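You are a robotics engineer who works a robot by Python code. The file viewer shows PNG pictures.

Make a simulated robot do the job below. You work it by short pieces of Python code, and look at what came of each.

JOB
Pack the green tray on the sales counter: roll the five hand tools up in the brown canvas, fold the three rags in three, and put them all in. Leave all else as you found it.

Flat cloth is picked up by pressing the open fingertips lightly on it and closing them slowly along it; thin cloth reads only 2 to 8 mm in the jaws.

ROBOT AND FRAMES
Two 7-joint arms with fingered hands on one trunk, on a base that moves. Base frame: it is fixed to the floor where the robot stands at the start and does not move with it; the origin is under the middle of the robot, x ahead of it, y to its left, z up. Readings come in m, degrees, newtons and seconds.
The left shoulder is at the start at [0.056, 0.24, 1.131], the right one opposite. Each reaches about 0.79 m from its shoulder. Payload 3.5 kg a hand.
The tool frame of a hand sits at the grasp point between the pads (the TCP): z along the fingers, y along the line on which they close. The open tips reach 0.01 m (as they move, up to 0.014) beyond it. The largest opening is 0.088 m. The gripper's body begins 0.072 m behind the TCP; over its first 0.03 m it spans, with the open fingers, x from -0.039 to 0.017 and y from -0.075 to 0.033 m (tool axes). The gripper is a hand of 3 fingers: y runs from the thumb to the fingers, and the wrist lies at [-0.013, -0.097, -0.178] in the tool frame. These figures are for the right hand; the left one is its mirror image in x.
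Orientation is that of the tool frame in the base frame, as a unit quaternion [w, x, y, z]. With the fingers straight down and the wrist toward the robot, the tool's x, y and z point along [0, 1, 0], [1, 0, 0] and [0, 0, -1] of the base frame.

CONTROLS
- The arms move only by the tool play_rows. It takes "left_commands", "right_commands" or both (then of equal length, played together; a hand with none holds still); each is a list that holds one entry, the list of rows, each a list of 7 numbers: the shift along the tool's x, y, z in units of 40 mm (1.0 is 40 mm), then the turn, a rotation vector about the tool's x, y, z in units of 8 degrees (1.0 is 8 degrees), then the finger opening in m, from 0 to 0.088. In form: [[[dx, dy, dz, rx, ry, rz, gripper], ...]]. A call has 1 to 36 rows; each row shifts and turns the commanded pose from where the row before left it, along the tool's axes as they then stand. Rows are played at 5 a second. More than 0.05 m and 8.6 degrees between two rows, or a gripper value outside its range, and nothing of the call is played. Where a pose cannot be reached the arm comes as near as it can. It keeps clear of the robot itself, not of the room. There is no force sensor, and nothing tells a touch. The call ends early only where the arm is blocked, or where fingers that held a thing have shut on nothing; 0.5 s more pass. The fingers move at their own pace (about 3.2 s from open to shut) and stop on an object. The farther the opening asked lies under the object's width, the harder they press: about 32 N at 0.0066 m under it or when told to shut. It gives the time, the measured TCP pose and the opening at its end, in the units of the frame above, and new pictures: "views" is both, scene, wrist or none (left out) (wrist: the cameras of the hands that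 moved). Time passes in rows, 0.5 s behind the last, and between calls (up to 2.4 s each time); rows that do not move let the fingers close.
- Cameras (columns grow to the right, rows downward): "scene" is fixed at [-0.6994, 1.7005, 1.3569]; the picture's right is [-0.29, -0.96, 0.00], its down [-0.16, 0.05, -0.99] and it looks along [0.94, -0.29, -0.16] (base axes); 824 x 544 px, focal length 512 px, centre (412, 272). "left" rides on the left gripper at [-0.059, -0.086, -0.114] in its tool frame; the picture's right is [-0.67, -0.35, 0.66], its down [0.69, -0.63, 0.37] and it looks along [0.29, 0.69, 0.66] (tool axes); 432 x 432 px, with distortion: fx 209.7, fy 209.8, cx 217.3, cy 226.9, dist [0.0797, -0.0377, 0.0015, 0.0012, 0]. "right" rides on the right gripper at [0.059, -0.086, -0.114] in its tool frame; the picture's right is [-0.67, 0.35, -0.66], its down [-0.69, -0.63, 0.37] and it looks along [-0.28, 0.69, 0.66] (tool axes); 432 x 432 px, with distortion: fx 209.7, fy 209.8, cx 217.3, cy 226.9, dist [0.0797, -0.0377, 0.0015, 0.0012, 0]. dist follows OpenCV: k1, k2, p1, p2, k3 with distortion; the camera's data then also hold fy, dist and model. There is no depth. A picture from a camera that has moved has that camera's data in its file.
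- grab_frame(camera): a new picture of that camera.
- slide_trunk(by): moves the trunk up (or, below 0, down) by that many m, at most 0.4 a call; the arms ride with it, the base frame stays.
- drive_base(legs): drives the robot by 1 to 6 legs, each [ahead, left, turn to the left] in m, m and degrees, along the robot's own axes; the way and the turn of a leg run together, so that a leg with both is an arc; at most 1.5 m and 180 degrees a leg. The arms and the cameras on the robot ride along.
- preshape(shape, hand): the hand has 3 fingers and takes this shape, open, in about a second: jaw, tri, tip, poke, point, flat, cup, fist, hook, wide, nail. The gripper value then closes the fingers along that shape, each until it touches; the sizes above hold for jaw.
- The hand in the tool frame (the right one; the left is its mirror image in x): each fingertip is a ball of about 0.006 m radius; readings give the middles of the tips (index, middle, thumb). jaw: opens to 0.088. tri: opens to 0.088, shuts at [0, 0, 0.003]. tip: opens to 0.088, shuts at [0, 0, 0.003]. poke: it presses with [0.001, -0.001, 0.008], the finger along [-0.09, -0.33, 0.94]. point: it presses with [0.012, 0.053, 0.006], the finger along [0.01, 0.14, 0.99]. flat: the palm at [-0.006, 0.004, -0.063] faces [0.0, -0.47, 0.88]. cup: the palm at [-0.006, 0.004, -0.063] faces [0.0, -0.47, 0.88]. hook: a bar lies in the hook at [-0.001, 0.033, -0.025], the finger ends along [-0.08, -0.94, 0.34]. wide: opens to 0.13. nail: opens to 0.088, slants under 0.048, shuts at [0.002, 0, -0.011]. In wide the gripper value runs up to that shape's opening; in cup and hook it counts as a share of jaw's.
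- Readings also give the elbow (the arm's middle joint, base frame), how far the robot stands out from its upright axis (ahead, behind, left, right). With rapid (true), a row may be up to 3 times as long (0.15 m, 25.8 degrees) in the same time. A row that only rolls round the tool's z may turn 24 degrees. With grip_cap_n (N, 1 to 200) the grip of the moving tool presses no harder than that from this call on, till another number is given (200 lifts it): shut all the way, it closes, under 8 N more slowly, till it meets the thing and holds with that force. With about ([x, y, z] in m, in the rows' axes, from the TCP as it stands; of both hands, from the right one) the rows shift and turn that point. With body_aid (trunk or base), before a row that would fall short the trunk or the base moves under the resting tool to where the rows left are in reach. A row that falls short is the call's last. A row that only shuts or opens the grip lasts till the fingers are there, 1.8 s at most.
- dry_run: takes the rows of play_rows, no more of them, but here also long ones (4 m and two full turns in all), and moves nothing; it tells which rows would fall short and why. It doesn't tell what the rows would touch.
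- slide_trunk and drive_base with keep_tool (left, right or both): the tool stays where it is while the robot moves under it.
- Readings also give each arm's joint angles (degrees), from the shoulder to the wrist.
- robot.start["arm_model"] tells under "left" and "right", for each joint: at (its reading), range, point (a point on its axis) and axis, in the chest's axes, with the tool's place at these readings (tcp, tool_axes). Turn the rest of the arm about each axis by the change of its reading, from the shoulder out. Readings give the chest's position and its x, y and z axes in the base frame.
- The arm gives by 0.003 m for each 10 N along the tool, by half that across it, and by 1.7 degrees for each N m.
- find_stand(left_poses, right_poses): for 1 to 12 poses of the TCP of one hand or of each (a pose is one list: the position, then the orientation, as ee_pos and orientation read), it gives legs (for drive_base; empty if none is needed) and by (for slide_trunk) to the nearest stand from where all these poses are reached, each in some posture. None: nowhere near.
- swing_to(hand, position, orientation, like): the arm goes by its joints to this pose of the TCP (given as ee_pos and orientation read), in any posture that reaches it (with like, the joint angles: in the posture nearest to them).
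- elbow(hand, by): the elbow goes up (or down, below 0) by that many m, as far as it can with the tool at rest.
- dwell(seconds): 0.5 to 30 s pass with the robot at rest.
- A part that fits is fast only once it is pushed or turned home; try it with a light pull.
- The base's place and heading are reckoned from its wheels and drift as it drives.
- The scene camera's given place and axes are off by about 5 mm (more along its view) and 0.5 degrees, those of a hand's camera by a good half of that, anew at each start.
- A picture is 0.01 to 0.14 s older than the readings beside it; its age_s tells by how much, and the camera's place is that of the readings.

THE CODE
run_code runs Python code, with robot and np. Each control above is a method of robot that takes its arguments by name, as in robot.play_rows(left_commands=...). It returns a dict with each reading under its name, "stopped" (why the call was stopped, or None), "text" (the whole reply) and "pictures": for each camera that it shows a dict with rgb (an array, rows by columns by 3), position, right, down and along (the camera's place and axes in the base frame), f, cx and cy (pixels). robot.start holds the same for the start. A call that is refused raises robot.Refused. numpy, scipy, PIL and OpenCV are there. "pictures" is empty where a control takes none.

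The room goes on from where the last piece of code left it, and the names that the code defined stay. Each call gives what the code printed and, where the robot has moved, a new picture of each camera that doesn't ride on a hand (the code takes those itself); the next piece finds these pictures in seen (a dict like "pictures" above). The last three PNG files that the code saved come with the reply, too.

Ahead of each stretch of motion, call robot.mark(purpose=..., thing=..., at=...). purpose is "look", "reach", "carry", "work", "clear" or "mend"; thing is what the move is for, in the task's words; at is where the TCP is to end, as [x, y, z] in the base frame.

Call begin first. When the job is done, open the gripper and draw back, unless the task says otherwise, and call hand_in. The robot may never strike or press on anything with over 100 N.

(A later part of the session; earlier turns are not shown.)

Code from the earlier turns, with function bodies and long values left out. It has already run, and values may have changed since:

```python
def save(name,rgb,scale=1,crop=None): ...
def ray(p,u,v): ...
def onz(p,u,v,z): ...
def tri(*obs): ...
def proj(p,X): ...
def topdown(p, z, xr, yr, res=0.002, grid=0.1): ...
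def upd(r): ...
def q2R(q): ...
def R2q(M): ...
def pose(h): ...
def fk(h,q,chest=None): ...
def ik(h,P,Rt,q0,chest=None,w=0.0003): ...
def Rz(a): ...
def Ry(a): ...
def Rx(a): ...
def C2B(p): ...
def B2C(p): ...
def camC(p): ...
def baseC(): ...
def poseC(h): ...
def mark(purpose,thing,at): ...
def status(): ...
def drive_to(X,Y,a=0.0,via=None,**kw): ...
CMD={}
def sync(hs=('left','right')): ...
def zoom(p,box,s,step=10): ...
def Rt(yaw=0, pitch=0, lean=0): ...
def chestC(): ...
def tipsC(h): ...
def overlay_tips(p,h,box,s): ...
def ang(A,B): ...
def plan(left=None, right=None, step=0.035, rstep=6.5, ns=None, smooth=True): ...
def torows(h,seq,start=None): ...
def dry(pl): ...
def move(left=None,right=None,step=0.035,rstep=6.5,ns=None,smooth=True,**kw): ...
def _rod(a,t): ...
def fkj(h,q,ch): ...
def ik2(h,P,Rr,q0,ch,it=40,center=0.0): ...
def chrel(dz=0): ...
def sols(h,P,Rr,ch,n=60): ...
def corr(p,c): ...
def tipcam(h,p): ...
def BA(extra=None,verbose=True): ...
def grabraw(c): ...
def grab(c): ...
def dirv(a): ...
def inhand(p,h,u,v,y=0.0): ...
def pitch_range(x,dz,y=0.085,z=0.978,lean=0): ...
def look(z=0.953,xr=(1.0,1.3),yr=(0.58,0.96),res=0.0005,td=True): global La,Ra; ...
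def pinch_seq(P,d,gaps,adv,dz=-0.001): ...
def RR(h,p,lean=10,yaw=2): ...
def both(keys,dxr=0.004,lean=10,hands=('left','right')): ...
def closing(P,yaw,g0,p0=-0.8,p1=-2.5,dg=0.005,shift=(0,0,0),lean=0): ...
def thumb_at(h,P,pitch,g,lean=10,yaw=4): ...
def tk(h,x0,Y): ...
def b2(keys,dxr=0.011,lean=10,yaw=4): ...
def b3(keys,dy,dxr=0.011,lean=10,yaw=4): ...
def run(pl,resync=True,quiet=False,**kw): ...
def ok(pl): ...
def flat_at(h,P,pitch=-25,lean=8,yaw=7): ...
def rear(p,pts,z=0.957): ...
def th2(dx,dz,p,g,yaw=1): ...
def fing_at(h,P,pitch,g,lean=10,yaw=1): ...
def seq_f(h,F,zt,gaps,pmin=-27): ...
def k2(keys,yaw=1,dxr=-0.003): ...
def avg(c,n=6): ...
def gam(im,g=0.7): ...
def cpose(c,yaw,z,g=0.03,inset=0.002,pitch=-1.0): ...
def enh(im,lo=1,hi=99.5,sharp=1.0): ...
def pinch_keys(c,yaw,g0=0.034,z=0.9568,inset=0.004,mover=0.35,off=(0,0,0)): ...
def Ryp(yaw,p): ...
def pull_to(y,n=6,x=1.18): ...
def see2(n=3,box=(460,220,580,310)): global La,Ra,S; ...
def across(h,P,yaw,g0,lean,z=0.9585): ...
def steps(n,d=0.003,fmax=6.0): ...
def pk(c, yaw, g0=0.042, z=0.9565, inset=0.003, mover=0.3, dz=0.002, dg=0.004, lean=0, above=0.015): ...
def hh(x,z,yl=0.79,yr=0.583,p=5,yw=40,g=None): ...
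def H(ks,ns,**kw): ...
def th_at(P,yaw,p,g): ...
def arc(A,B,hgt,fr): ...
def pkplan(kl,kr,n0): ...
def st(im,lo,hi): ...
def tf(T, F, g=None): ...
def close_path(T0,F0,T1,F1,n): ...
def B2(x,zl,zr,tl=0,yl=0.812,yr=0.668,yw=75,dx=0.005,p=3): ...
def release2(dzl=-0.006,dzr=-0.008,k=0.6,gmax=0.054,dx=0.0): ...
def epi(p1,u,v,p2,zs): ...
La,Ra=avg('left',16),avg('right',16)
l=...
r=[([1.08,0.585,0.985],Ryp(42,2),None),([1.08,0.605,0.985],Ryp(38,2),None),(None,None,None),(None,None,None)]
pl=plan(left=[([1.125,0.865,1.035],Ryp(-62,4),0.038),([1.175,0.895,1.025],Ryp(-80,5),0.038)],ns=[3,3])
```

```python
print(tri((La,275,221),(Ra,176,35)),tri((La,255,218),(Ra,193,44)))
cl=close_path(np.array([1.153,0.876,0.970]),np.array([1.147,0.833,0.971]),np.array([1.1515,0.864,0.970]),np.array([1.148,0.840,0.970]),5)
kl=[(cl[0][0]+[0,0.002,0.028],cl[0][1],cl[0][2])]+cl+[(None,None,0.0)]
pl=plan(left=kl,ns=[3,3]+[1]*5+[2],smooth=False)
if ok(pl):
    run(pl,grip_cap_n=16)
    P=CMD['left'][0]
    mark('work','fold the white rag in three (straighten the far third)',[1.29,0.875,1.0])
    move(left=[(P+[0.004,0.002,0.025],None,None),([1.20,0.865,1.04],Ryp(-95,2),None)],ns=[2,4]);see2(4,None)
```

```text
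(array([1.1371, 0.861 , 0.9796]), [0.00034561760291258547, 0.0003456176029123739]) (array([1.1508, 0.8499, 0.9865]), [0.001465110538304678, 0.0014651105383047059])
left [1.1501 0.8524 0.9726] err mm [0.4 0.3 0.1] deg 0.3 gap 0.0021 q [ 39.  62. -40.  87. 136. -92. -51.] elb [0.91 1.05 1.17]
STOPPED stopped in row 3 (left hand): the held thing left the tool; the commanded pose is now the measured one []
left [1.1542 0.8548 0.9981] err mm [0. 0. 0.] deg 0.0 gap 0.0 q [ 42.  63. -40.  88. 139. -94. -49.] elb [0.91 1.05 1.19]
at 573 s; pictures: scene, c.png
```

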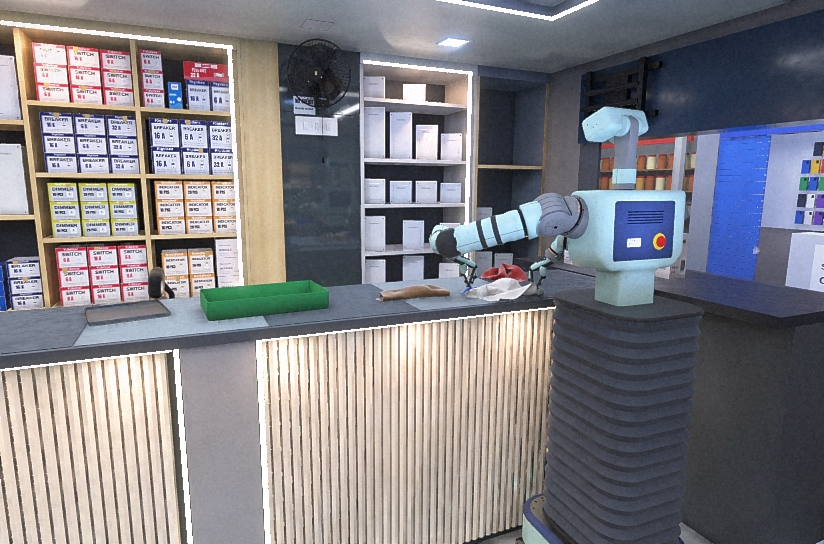

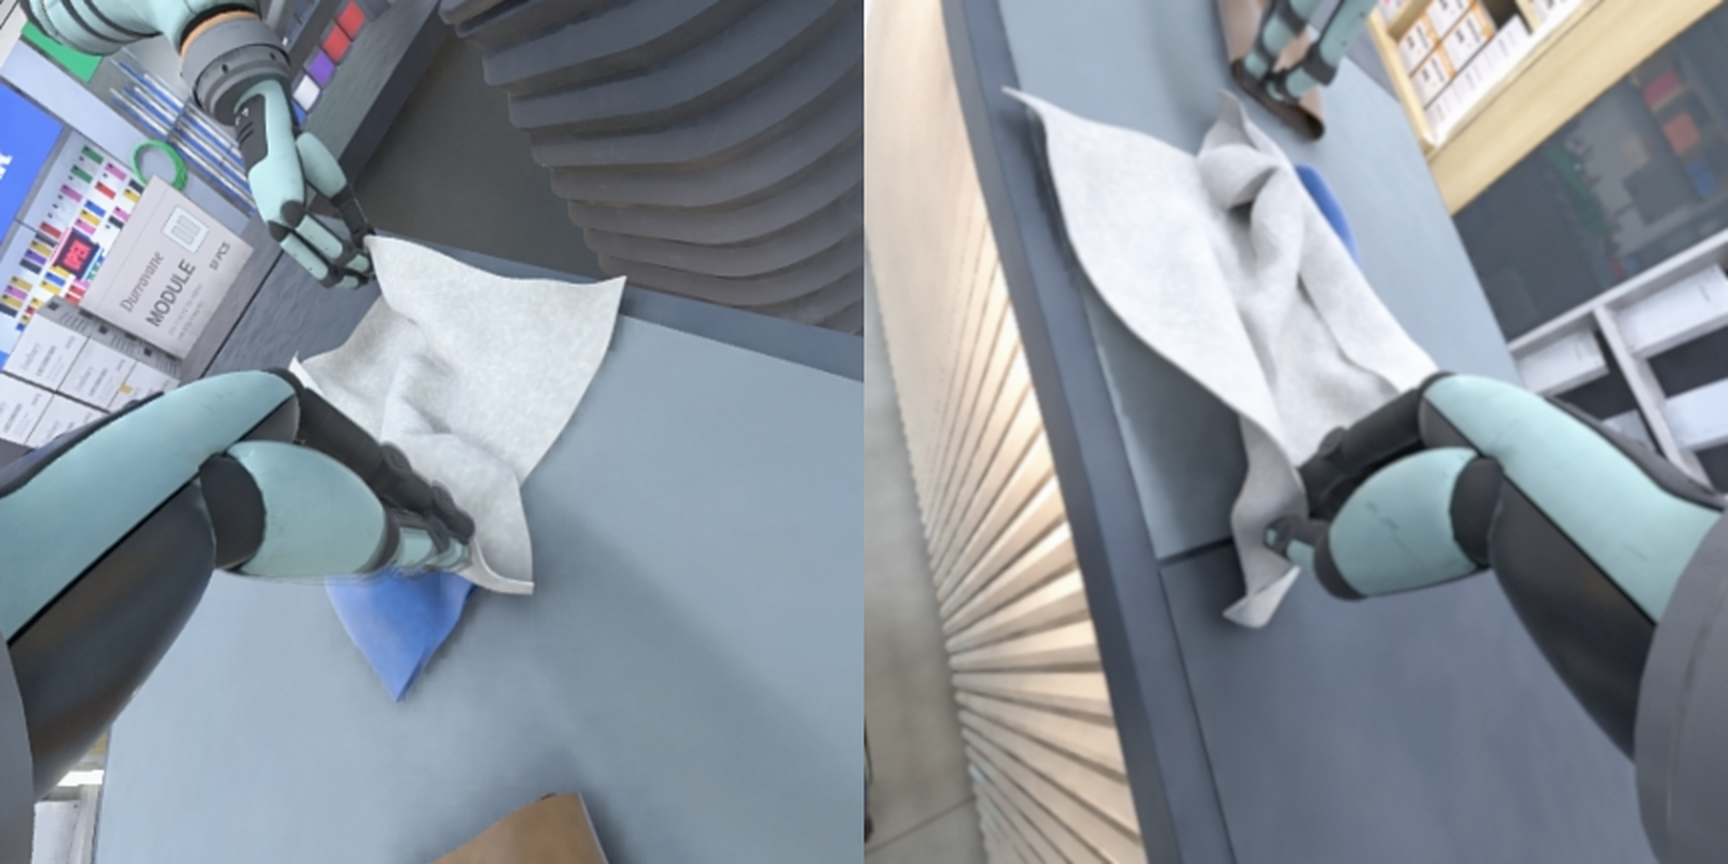

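```python
mark('mend','pinch the white far corner again',[1.14,0.85,0.96])
move(left=[([1.15,0.868,1.0],Ryp(-80,0),0.034)],ns=[7]);see2(8,None)
save('b.png',np.hstack([topdown(p,0.958,(1.08,1.24),(0.76,0.92),0.0002,0.02) for p in (La,Ra)]))
```

```text
left [1.1499 0.8678 0.9998] err mm [-0.1 -0.2 -0.2] deg 0.4 gap 0.0336 q [ 36.  70. -37.  97. 128. -78. -37.] elb [0.88 1.07 1.2 ]
at 574 s; pictures: scene, c.png, b.png
```

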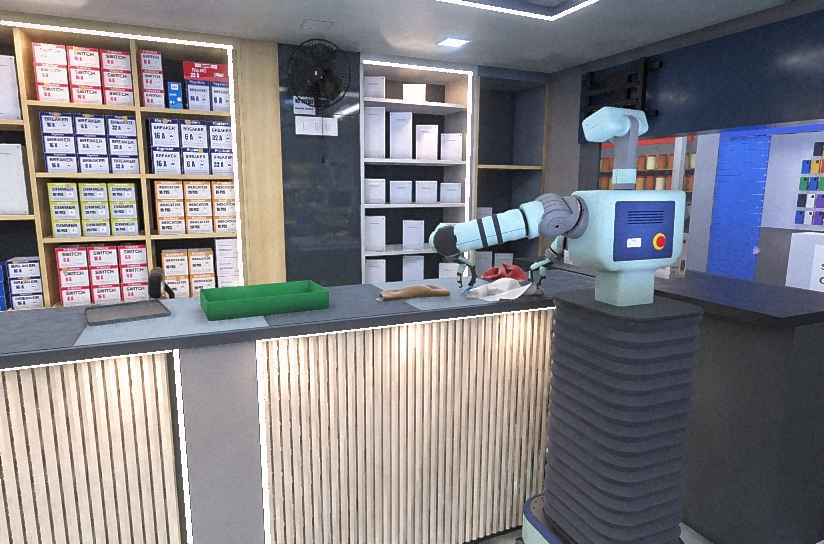

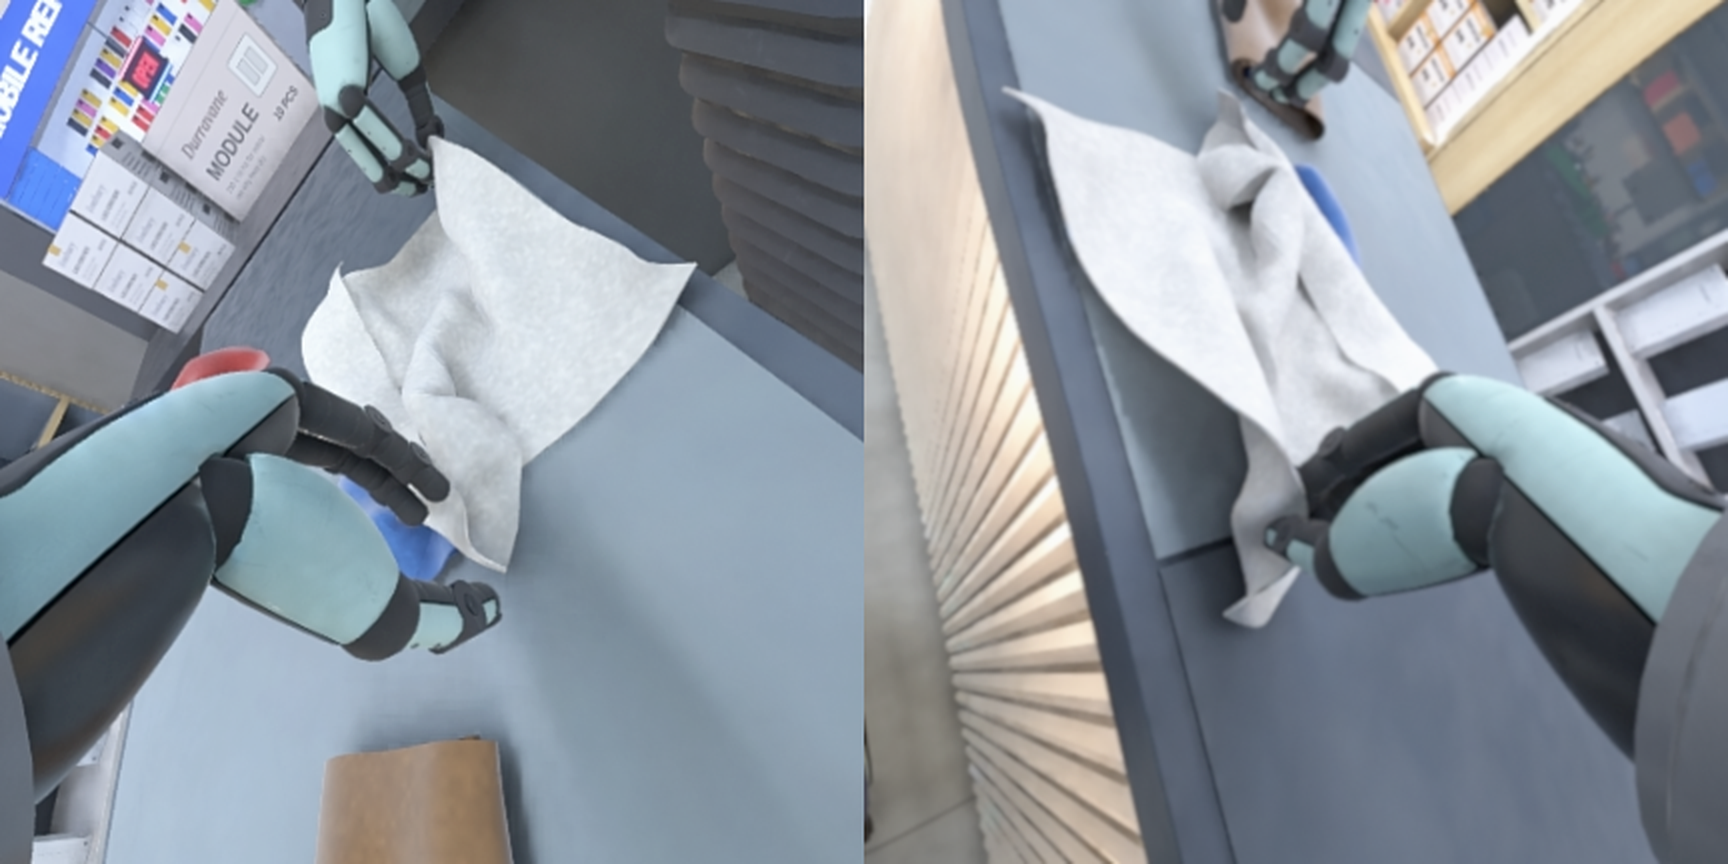

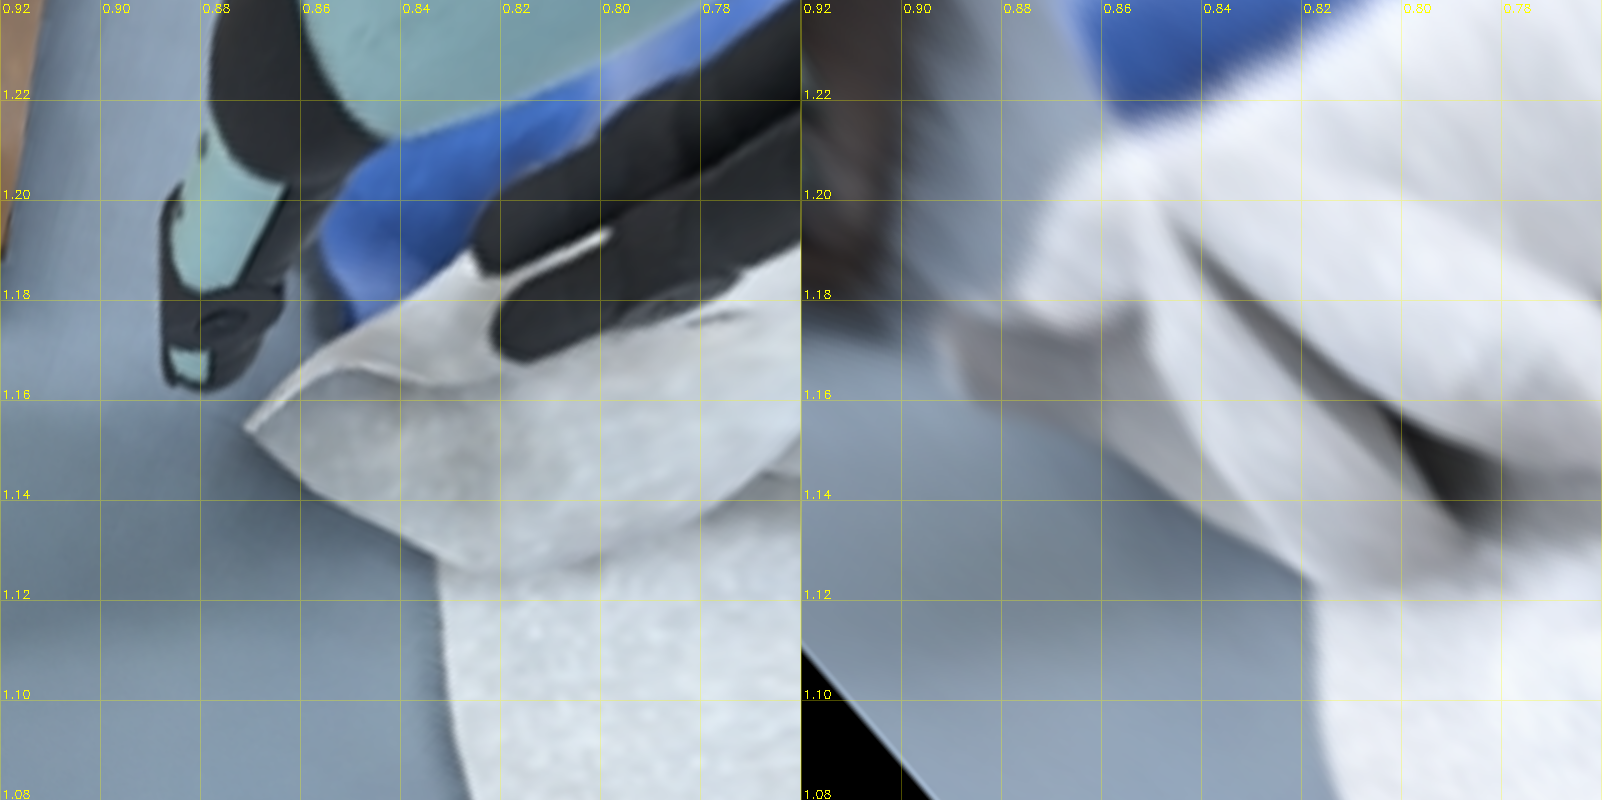

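```python
print(tri((La,506/2,571/2),(Ra,(1224-864)/2,90/2)))
cl=close_path(np.array([1.1455,0.888,0.9575]),np.array([1.1395,0.839,0.9575]),np.array([1.1425,0.863,0.957]),np.array([1.1395,0.839,0.9575]),6)
kl=[(cl[0][0]+[0,0.002,0.025],cl[0][1],cl[0][2])]+cl+[(cl[-1][0]+[0,-0.005,0],None,0.0)]
pl=plan(left=kl,ns=[2,3]+[1]*6+[3],smooth=False)
if ok(pl):
    run(pl,grip_cap_n=16)
    P=CMD['left'][0]
    move(left=[(P+[0.002,0.002,0.02],None,None),([1.17,0.858,1.02],Ryp(-92,2),None)],ns=[2,3]);see2(3,None)
```

```text
(array([1.1529, 0.8736, 0.9655]), [0.0026555868903451203, 0.0026555868903453198])
left [1.1409 0.8459 0.9601] err mm [-0.1 -0.3  0.4] deg 0.3 gap 0.0039 q [ 36.  61. -39.  89. 134. -89. -51.] elb [0.9  1.05 1.16]
STOPPED stopped in row 5 (left hand): the held thing left the tool; the commanded pose is now the measured one []
left [1.1696 0.8579 1.0205] err mm [0. 0. 0.] deg 0.0 gap 0.0 q [ 45.  65. -41.  89. 135. -92. -40.] elb [0.92 1.05 1.2 ]
at 580 s; pictures: scene, c.png
```

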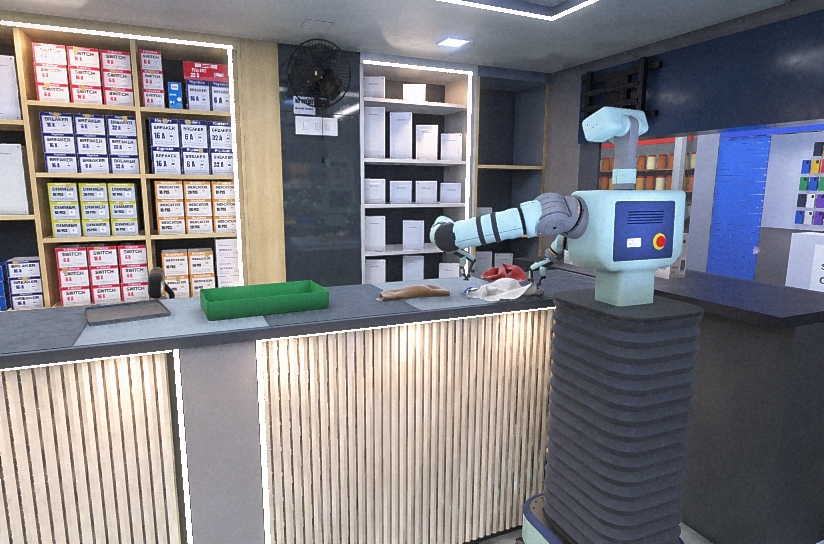

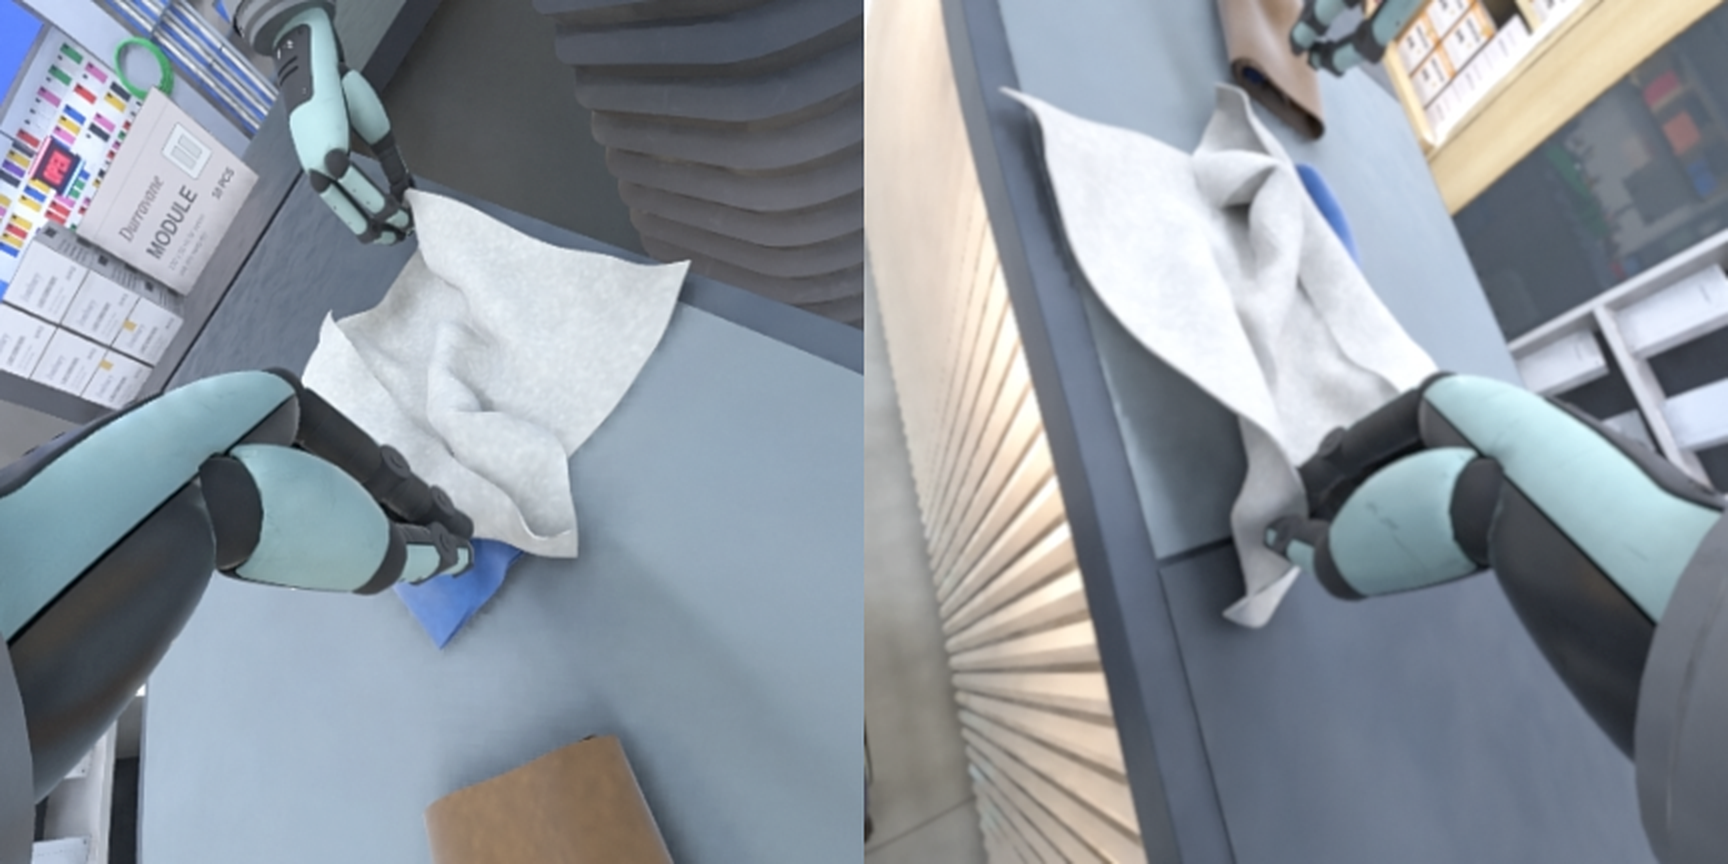

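```python
c=tri((La,577/2,545/2),(Ra,(1217-864)/2,85/2));print(c)
kl=pk((1.146,0.869),-103,g0=0.038,inset=0.0,mover=0.45,above=0.03)
print(kl[1][0],kl[-2][0])
pl=plan(left=kl,ns=[7,3]+[1]*(len(kl)-3)+[2],smooth=False)
if ok(pl):
    run(pl,grip_cap_n=18);see2(4,None)
```

```text
(array([1.147 , 0.8692, 0.9689]), [0.0006611580825820713, 0.000661158082582289])
[1.1404 0.8446 0.9565] [1.1379 0.8341 0.9565]
left [1.1376 0.8333 0.9594] err mm [-0.3 -0.8  2.9] deg 0.2 gap 0.0051 q [ 38.  59. -40.  86. 138. -94. -55.] elb [0.91 1.04 1.16]
at 587 s; pictures: scene, c.png
```

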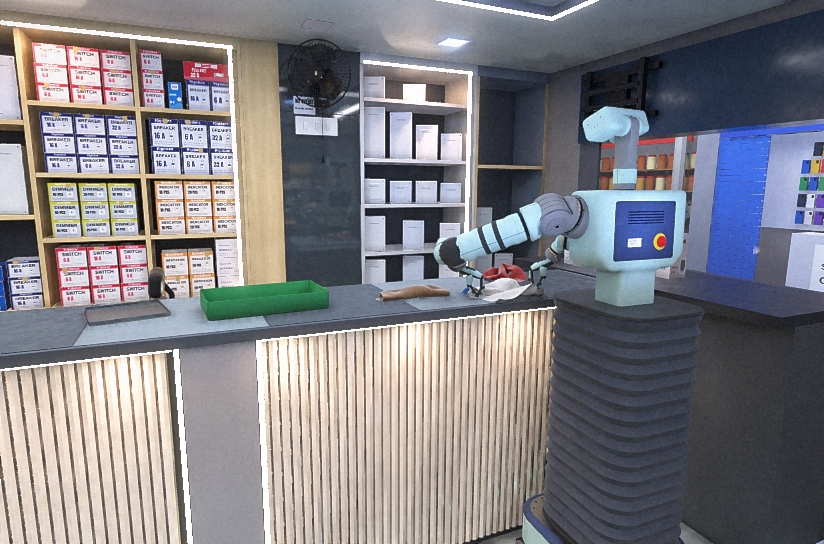

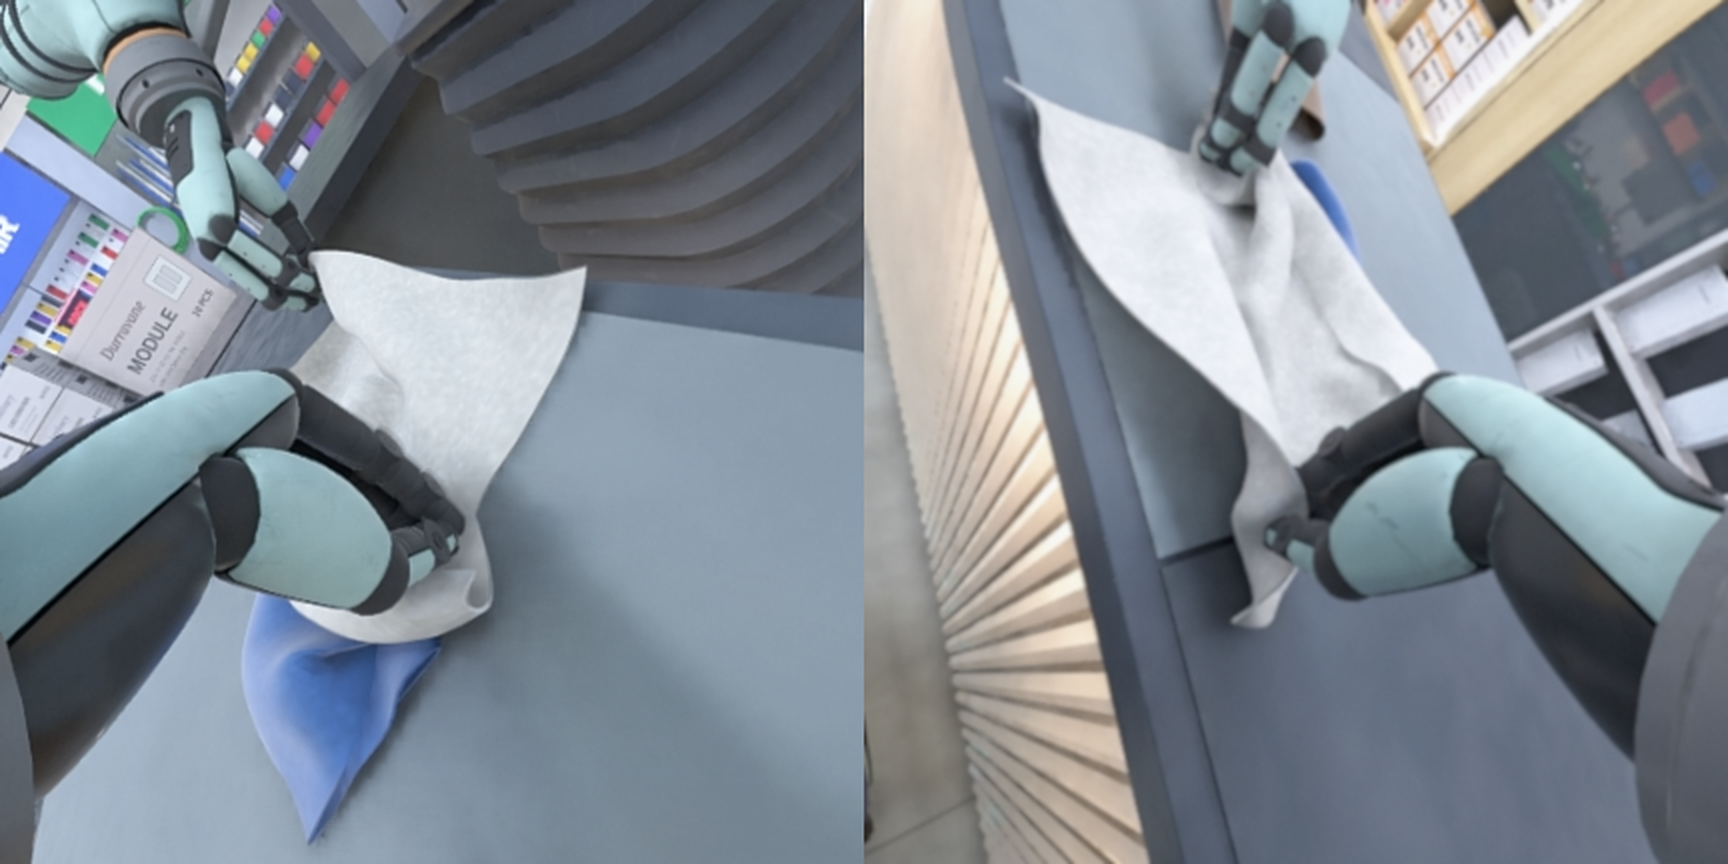

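```python
P=CMD['left'][0].copy()
move(left=[(P+[0.001,0.002,0.015],None,None),(P+[0.015,0.012,0.05],Ryp(-98,0),None)],ns=[3,3]);see2(3,(450,240,560,310))
```

```text
left [1.153  0.8459 1.0063] err mm [ 0.1 -0.2 -0.2] deg 0.3 gap 0.0003 q [ 43.  64. -40.  91. 136. -94. -45.] elb [0.91 1.05 1.19]
at 589 s; pictures: scene, c.png, a.png
```

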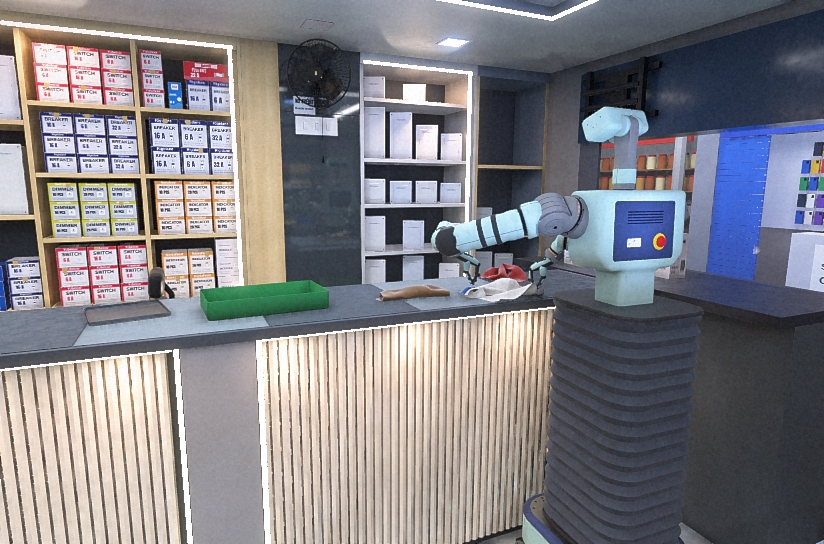

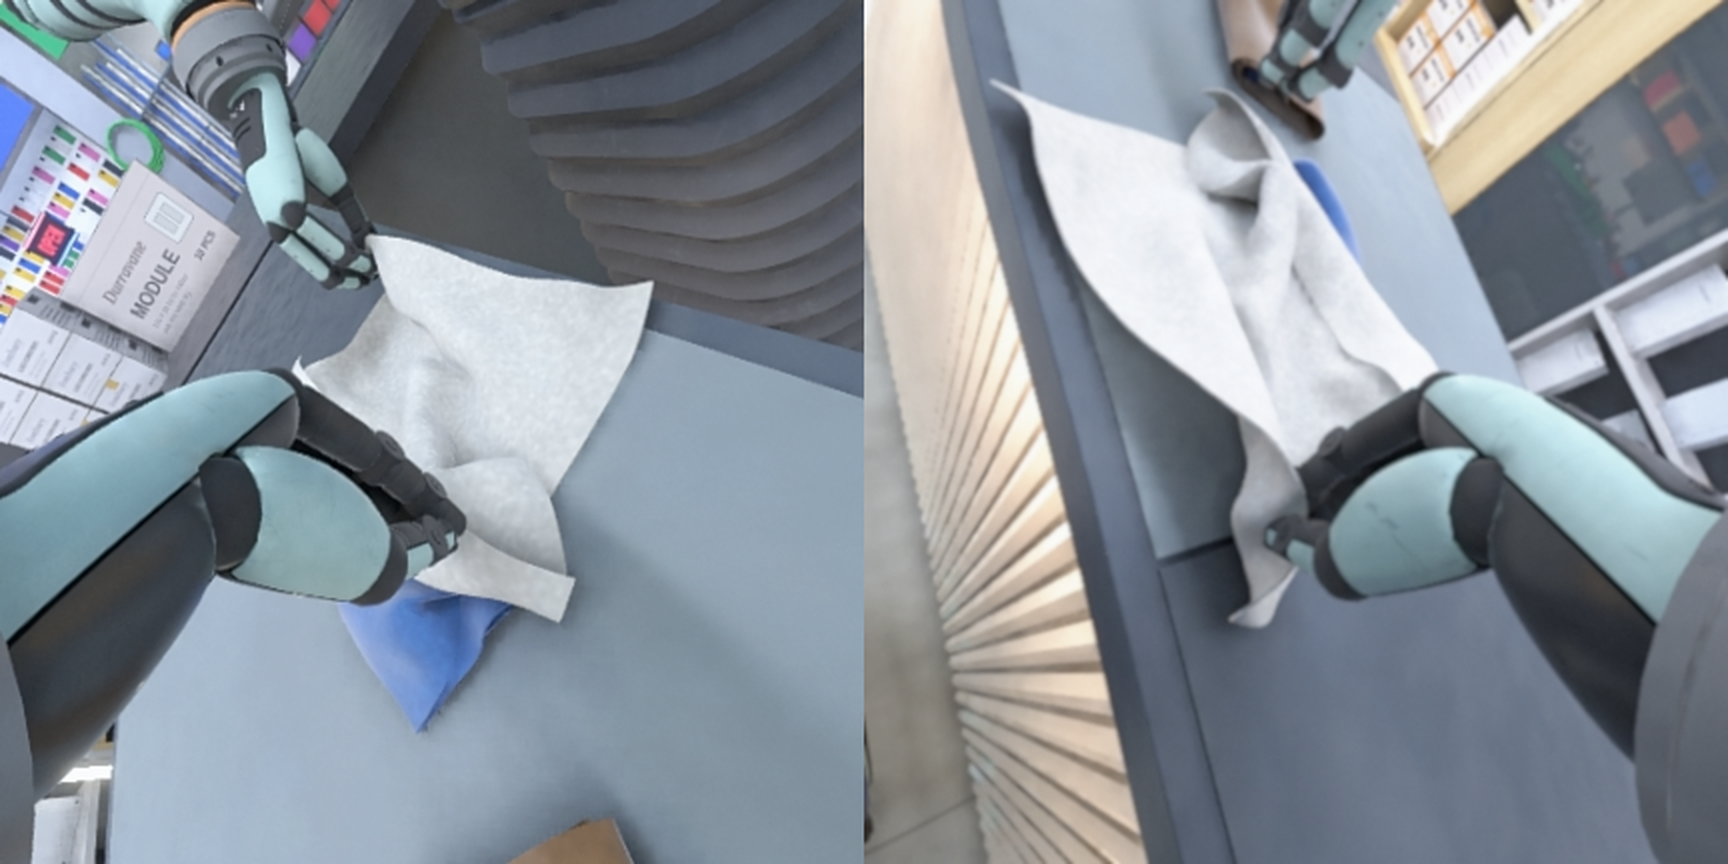

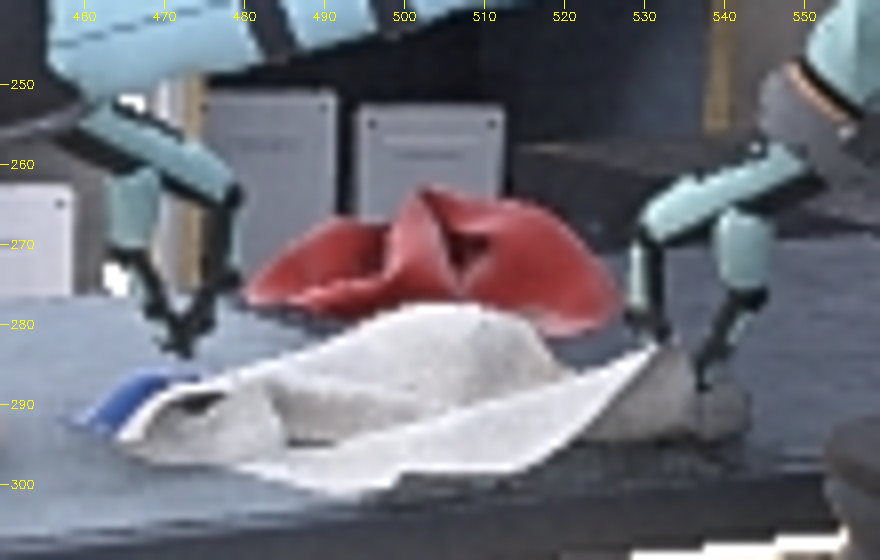

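```python
La,Ra=avg('left',12),avg('right',12)
print(tri((La,574/2,578/2),(Ra,(1206-864)/2,92/2)))
save('a.png',np.hstack([st(zoom(La,(200,220,300,320),8),70,220),st(zoom(Ra,(150,25,250,125),8),70,240)]))
for n,(u,v) in dict(foldend=(280,311),fold2=(250,301),fold3=(215,292),hem2=(255,279),hem3=(232,267),edge=(278,250)).items():
    print(n);[print('   ',e) for e in epi(La,u,v,Ra,[0.953,0.963,0.973,0.983])]
```

```text
(array([1.1416, 0.8687, 0.9625]), [0.001856965129127462, 0.001856965129127571])
foldend
    (0.953, [1.158, 0.873], [175.8, 56.3])
    (0.963, [1.155, 0.877], [177.0, 45.2])
    (0.973, [1.151, 0.881], [178.2, 33.3])
    (0.983, [1.148, 0.885], [179.6, 20.7])
fold2
    (0.953, [1.174, 0.85], [190.7, 77.1])
    (0.963, [1.169, 0.855], [191.4, 65.5])
    (0.973, [1.165, 0.86], [192.2, 53.2])
    (0.983, [1.161, 0.866], [193.0, 40.0])
fold3
    (0.953, [1.199, 0.815], [212.6, 106.1])
    (0.963, [1.194, 0.823], [212.6, 94.3])
    (0.973, [1.188, 0.83], [212.7, 81.5])
    (0.983, [1.182, 0.837], [212.8, 67.8])
hem2
    (0.953, [1.157, 0.839], [182.9, 78.5])
    (0.963, [1.154, 0.845], [183.8, 66.4])
    (0.973, [1.151, 0.851], [184.9, 53.4])
    (0.983, [1.148, 0.857], [186.0, 39.7])
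hem3
    (0.953, [1.168, 0.811], [196.1, 100.8])
    (0.963, [1.165, 0.819], [196.6, 88.1])
    (0.973, [1.161, 0.827], [197.2, 74.6])
    (0.983, [1.157, 0.834], [197.8, 60.1])
edge
    (0.953, [1.124, 0.837], [159.5, 67.7])
    (0.963, [1.123, 0.843], [161.4, 54.8])
    (0.973, [1.122, 0.849], [163.4, 41.3])
    (0.983, [1.121, 0.855], [165.5, 27.0])
at 589 s; pictures: a.png
```

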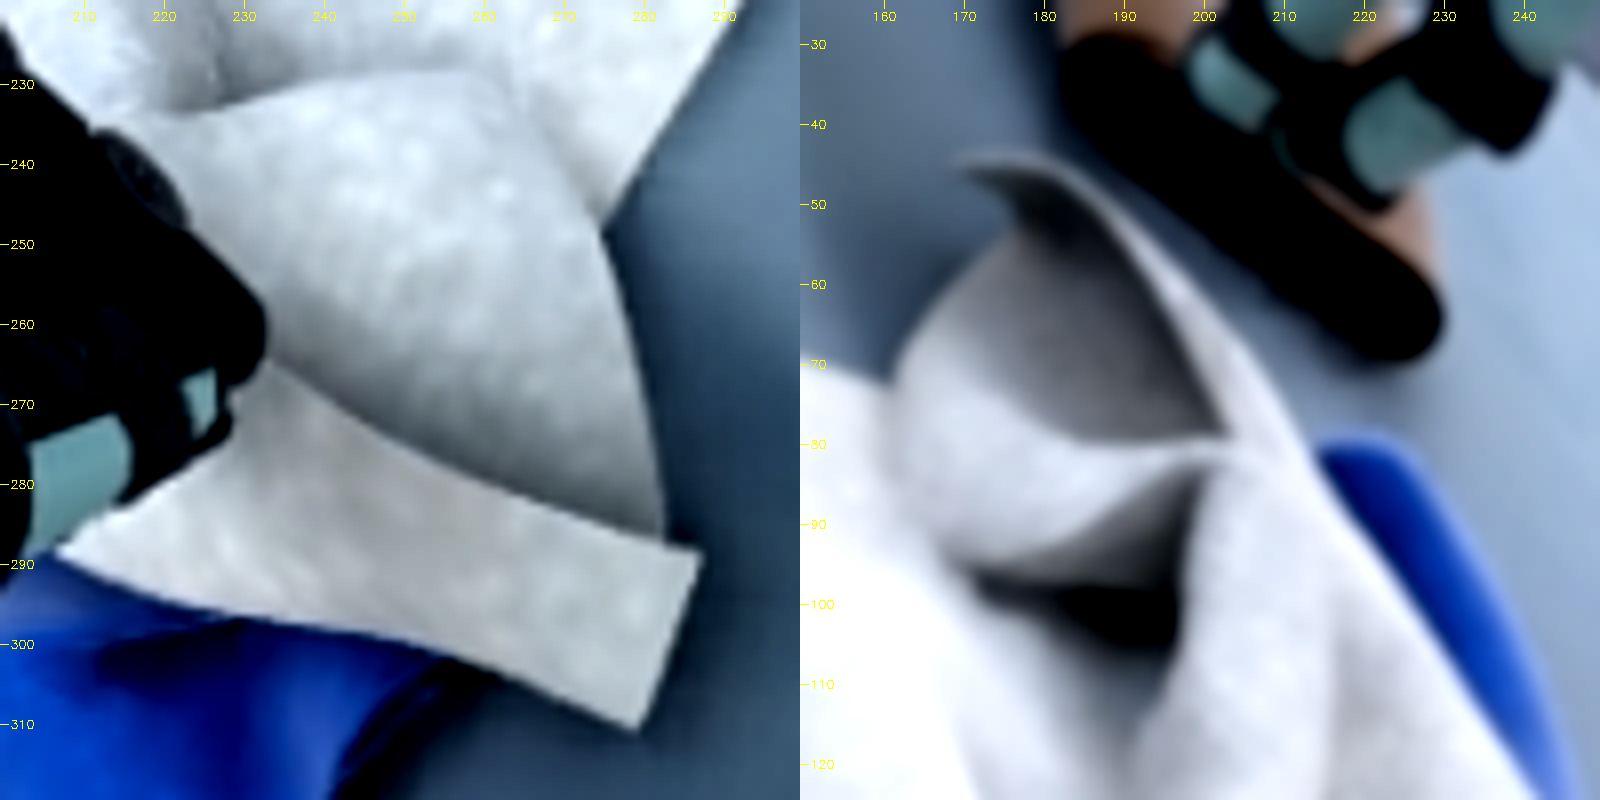

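```python
save('b.png',topdown(La,0.955,(1.0,1.14),(0.72,0.86),0.0002,0.02))
kl=pk((1.049,0.806),-24,g0=0.044,inset=0.0,mover=0.4,above=0.025)
print(kl[1][0],kl[-2][0])
kl=[([1.11,0.825,1.02],Ryp(-60,0),0.044)]+kl
pl=plan(left=kl,ns=[6,6,3]+[1]*(len(kl)-4)+[2],smooth=False)
print(ok(pl))
```

```text
[1.0746 0.7946 0.9565] [1.0848 0.7901 0.9565]
True
at 589 s; pictures: scene, b.png
```

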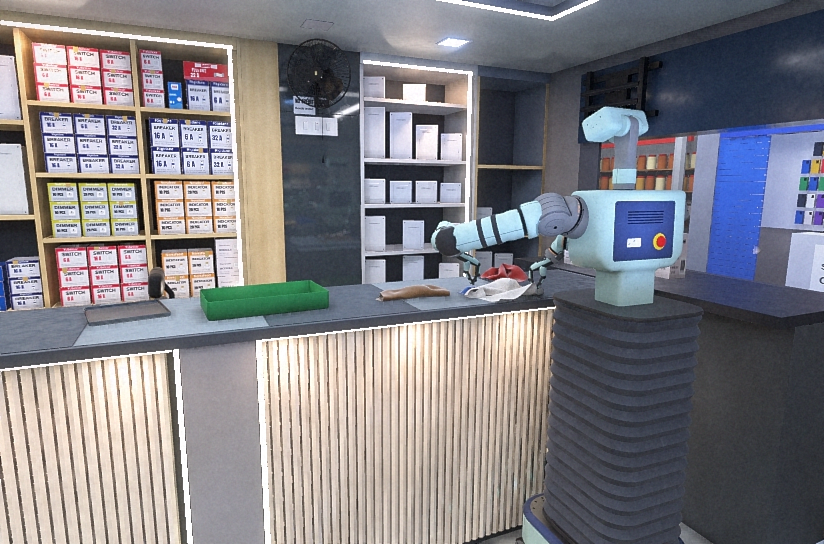

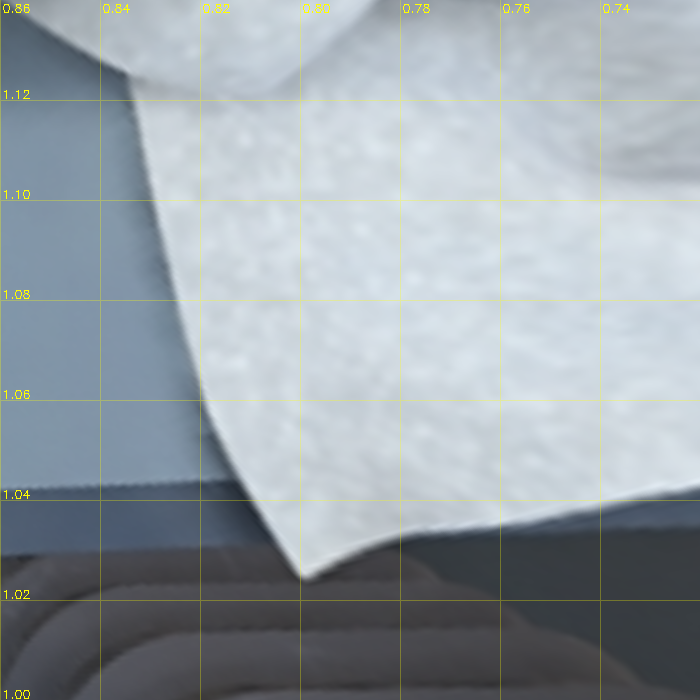

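```python
kl=pk((1.051,0.805),-36,g0=0.044,inset=0.0,mover=0.4,above=0.025)
kl=[([1.11,0.825,1.02],Ryp(-62,0),0.044)]+kl
pl=plan(left=kl,ns=[6,4,3]+[1]*(len(kl)-4)+[2],smooth=False)
if ok(pl):
    mark('reach','near corner of the white rag',kl[2][0])
    run(pl,grip_cap_n=18);see2(3,None)
```

```text
left [1.0824 0.7814 0.9589] err mm [-0.3 -0.5  2.4] deg 0.3 gap 0.006 q [ 17.  68. -38. 131.  57. -57.  43.] elb [0.82 1.08 1.16]
at 594 s; pictures: scene, c.png
```

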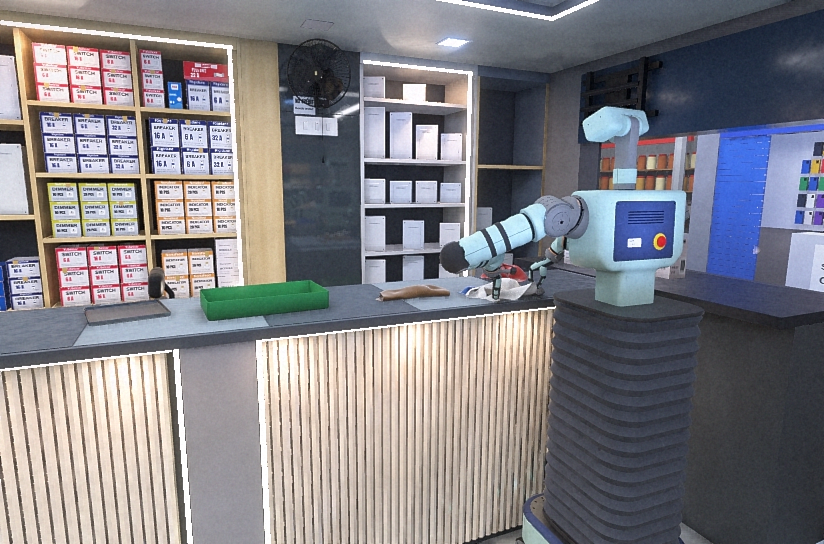

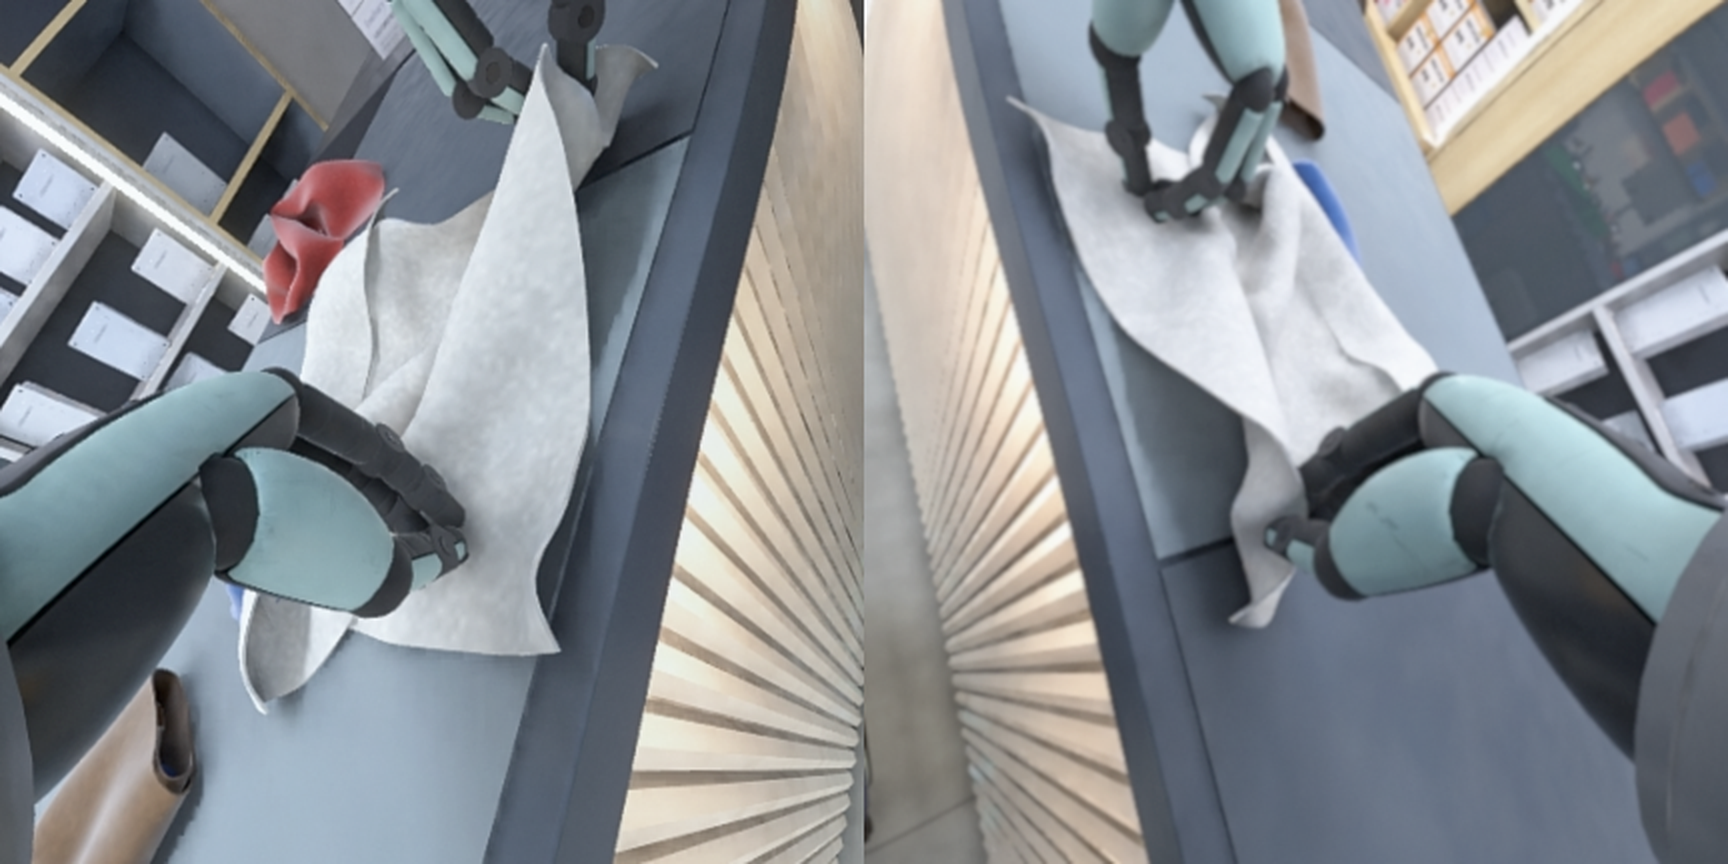

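```python
mark('mend','slide the white corner in and pinch its tip',[1.116,0.812,0.958])
l=[([1.118,0.812,0.9572],None,None),([1.117,0.812,0.985],None,0.03),([1.10,0.825,0.995],Ryp(-36,0),0.042)]
pl=plan(left=l,ns=[4,3,3],smooth=False)
if ok(pl): run(pl);see2(8,None)
save('b.png',np.hstack([topdown(p,0.954,(1.02,1.18),(0.74,0.90),0.0002,0.02) for p in (La,Ra)]))
```

```text
left [1.1001 0.8244 0.9952] err mm [ 0.1 -0.6  0.2] deg 0.5 gap 0.0414 q [ 25.  78. -38. 128.  75. -56.  36.] elb [0.83 1.1  1.21]
at 596 s; pictures: scene, c.png, b.png
```

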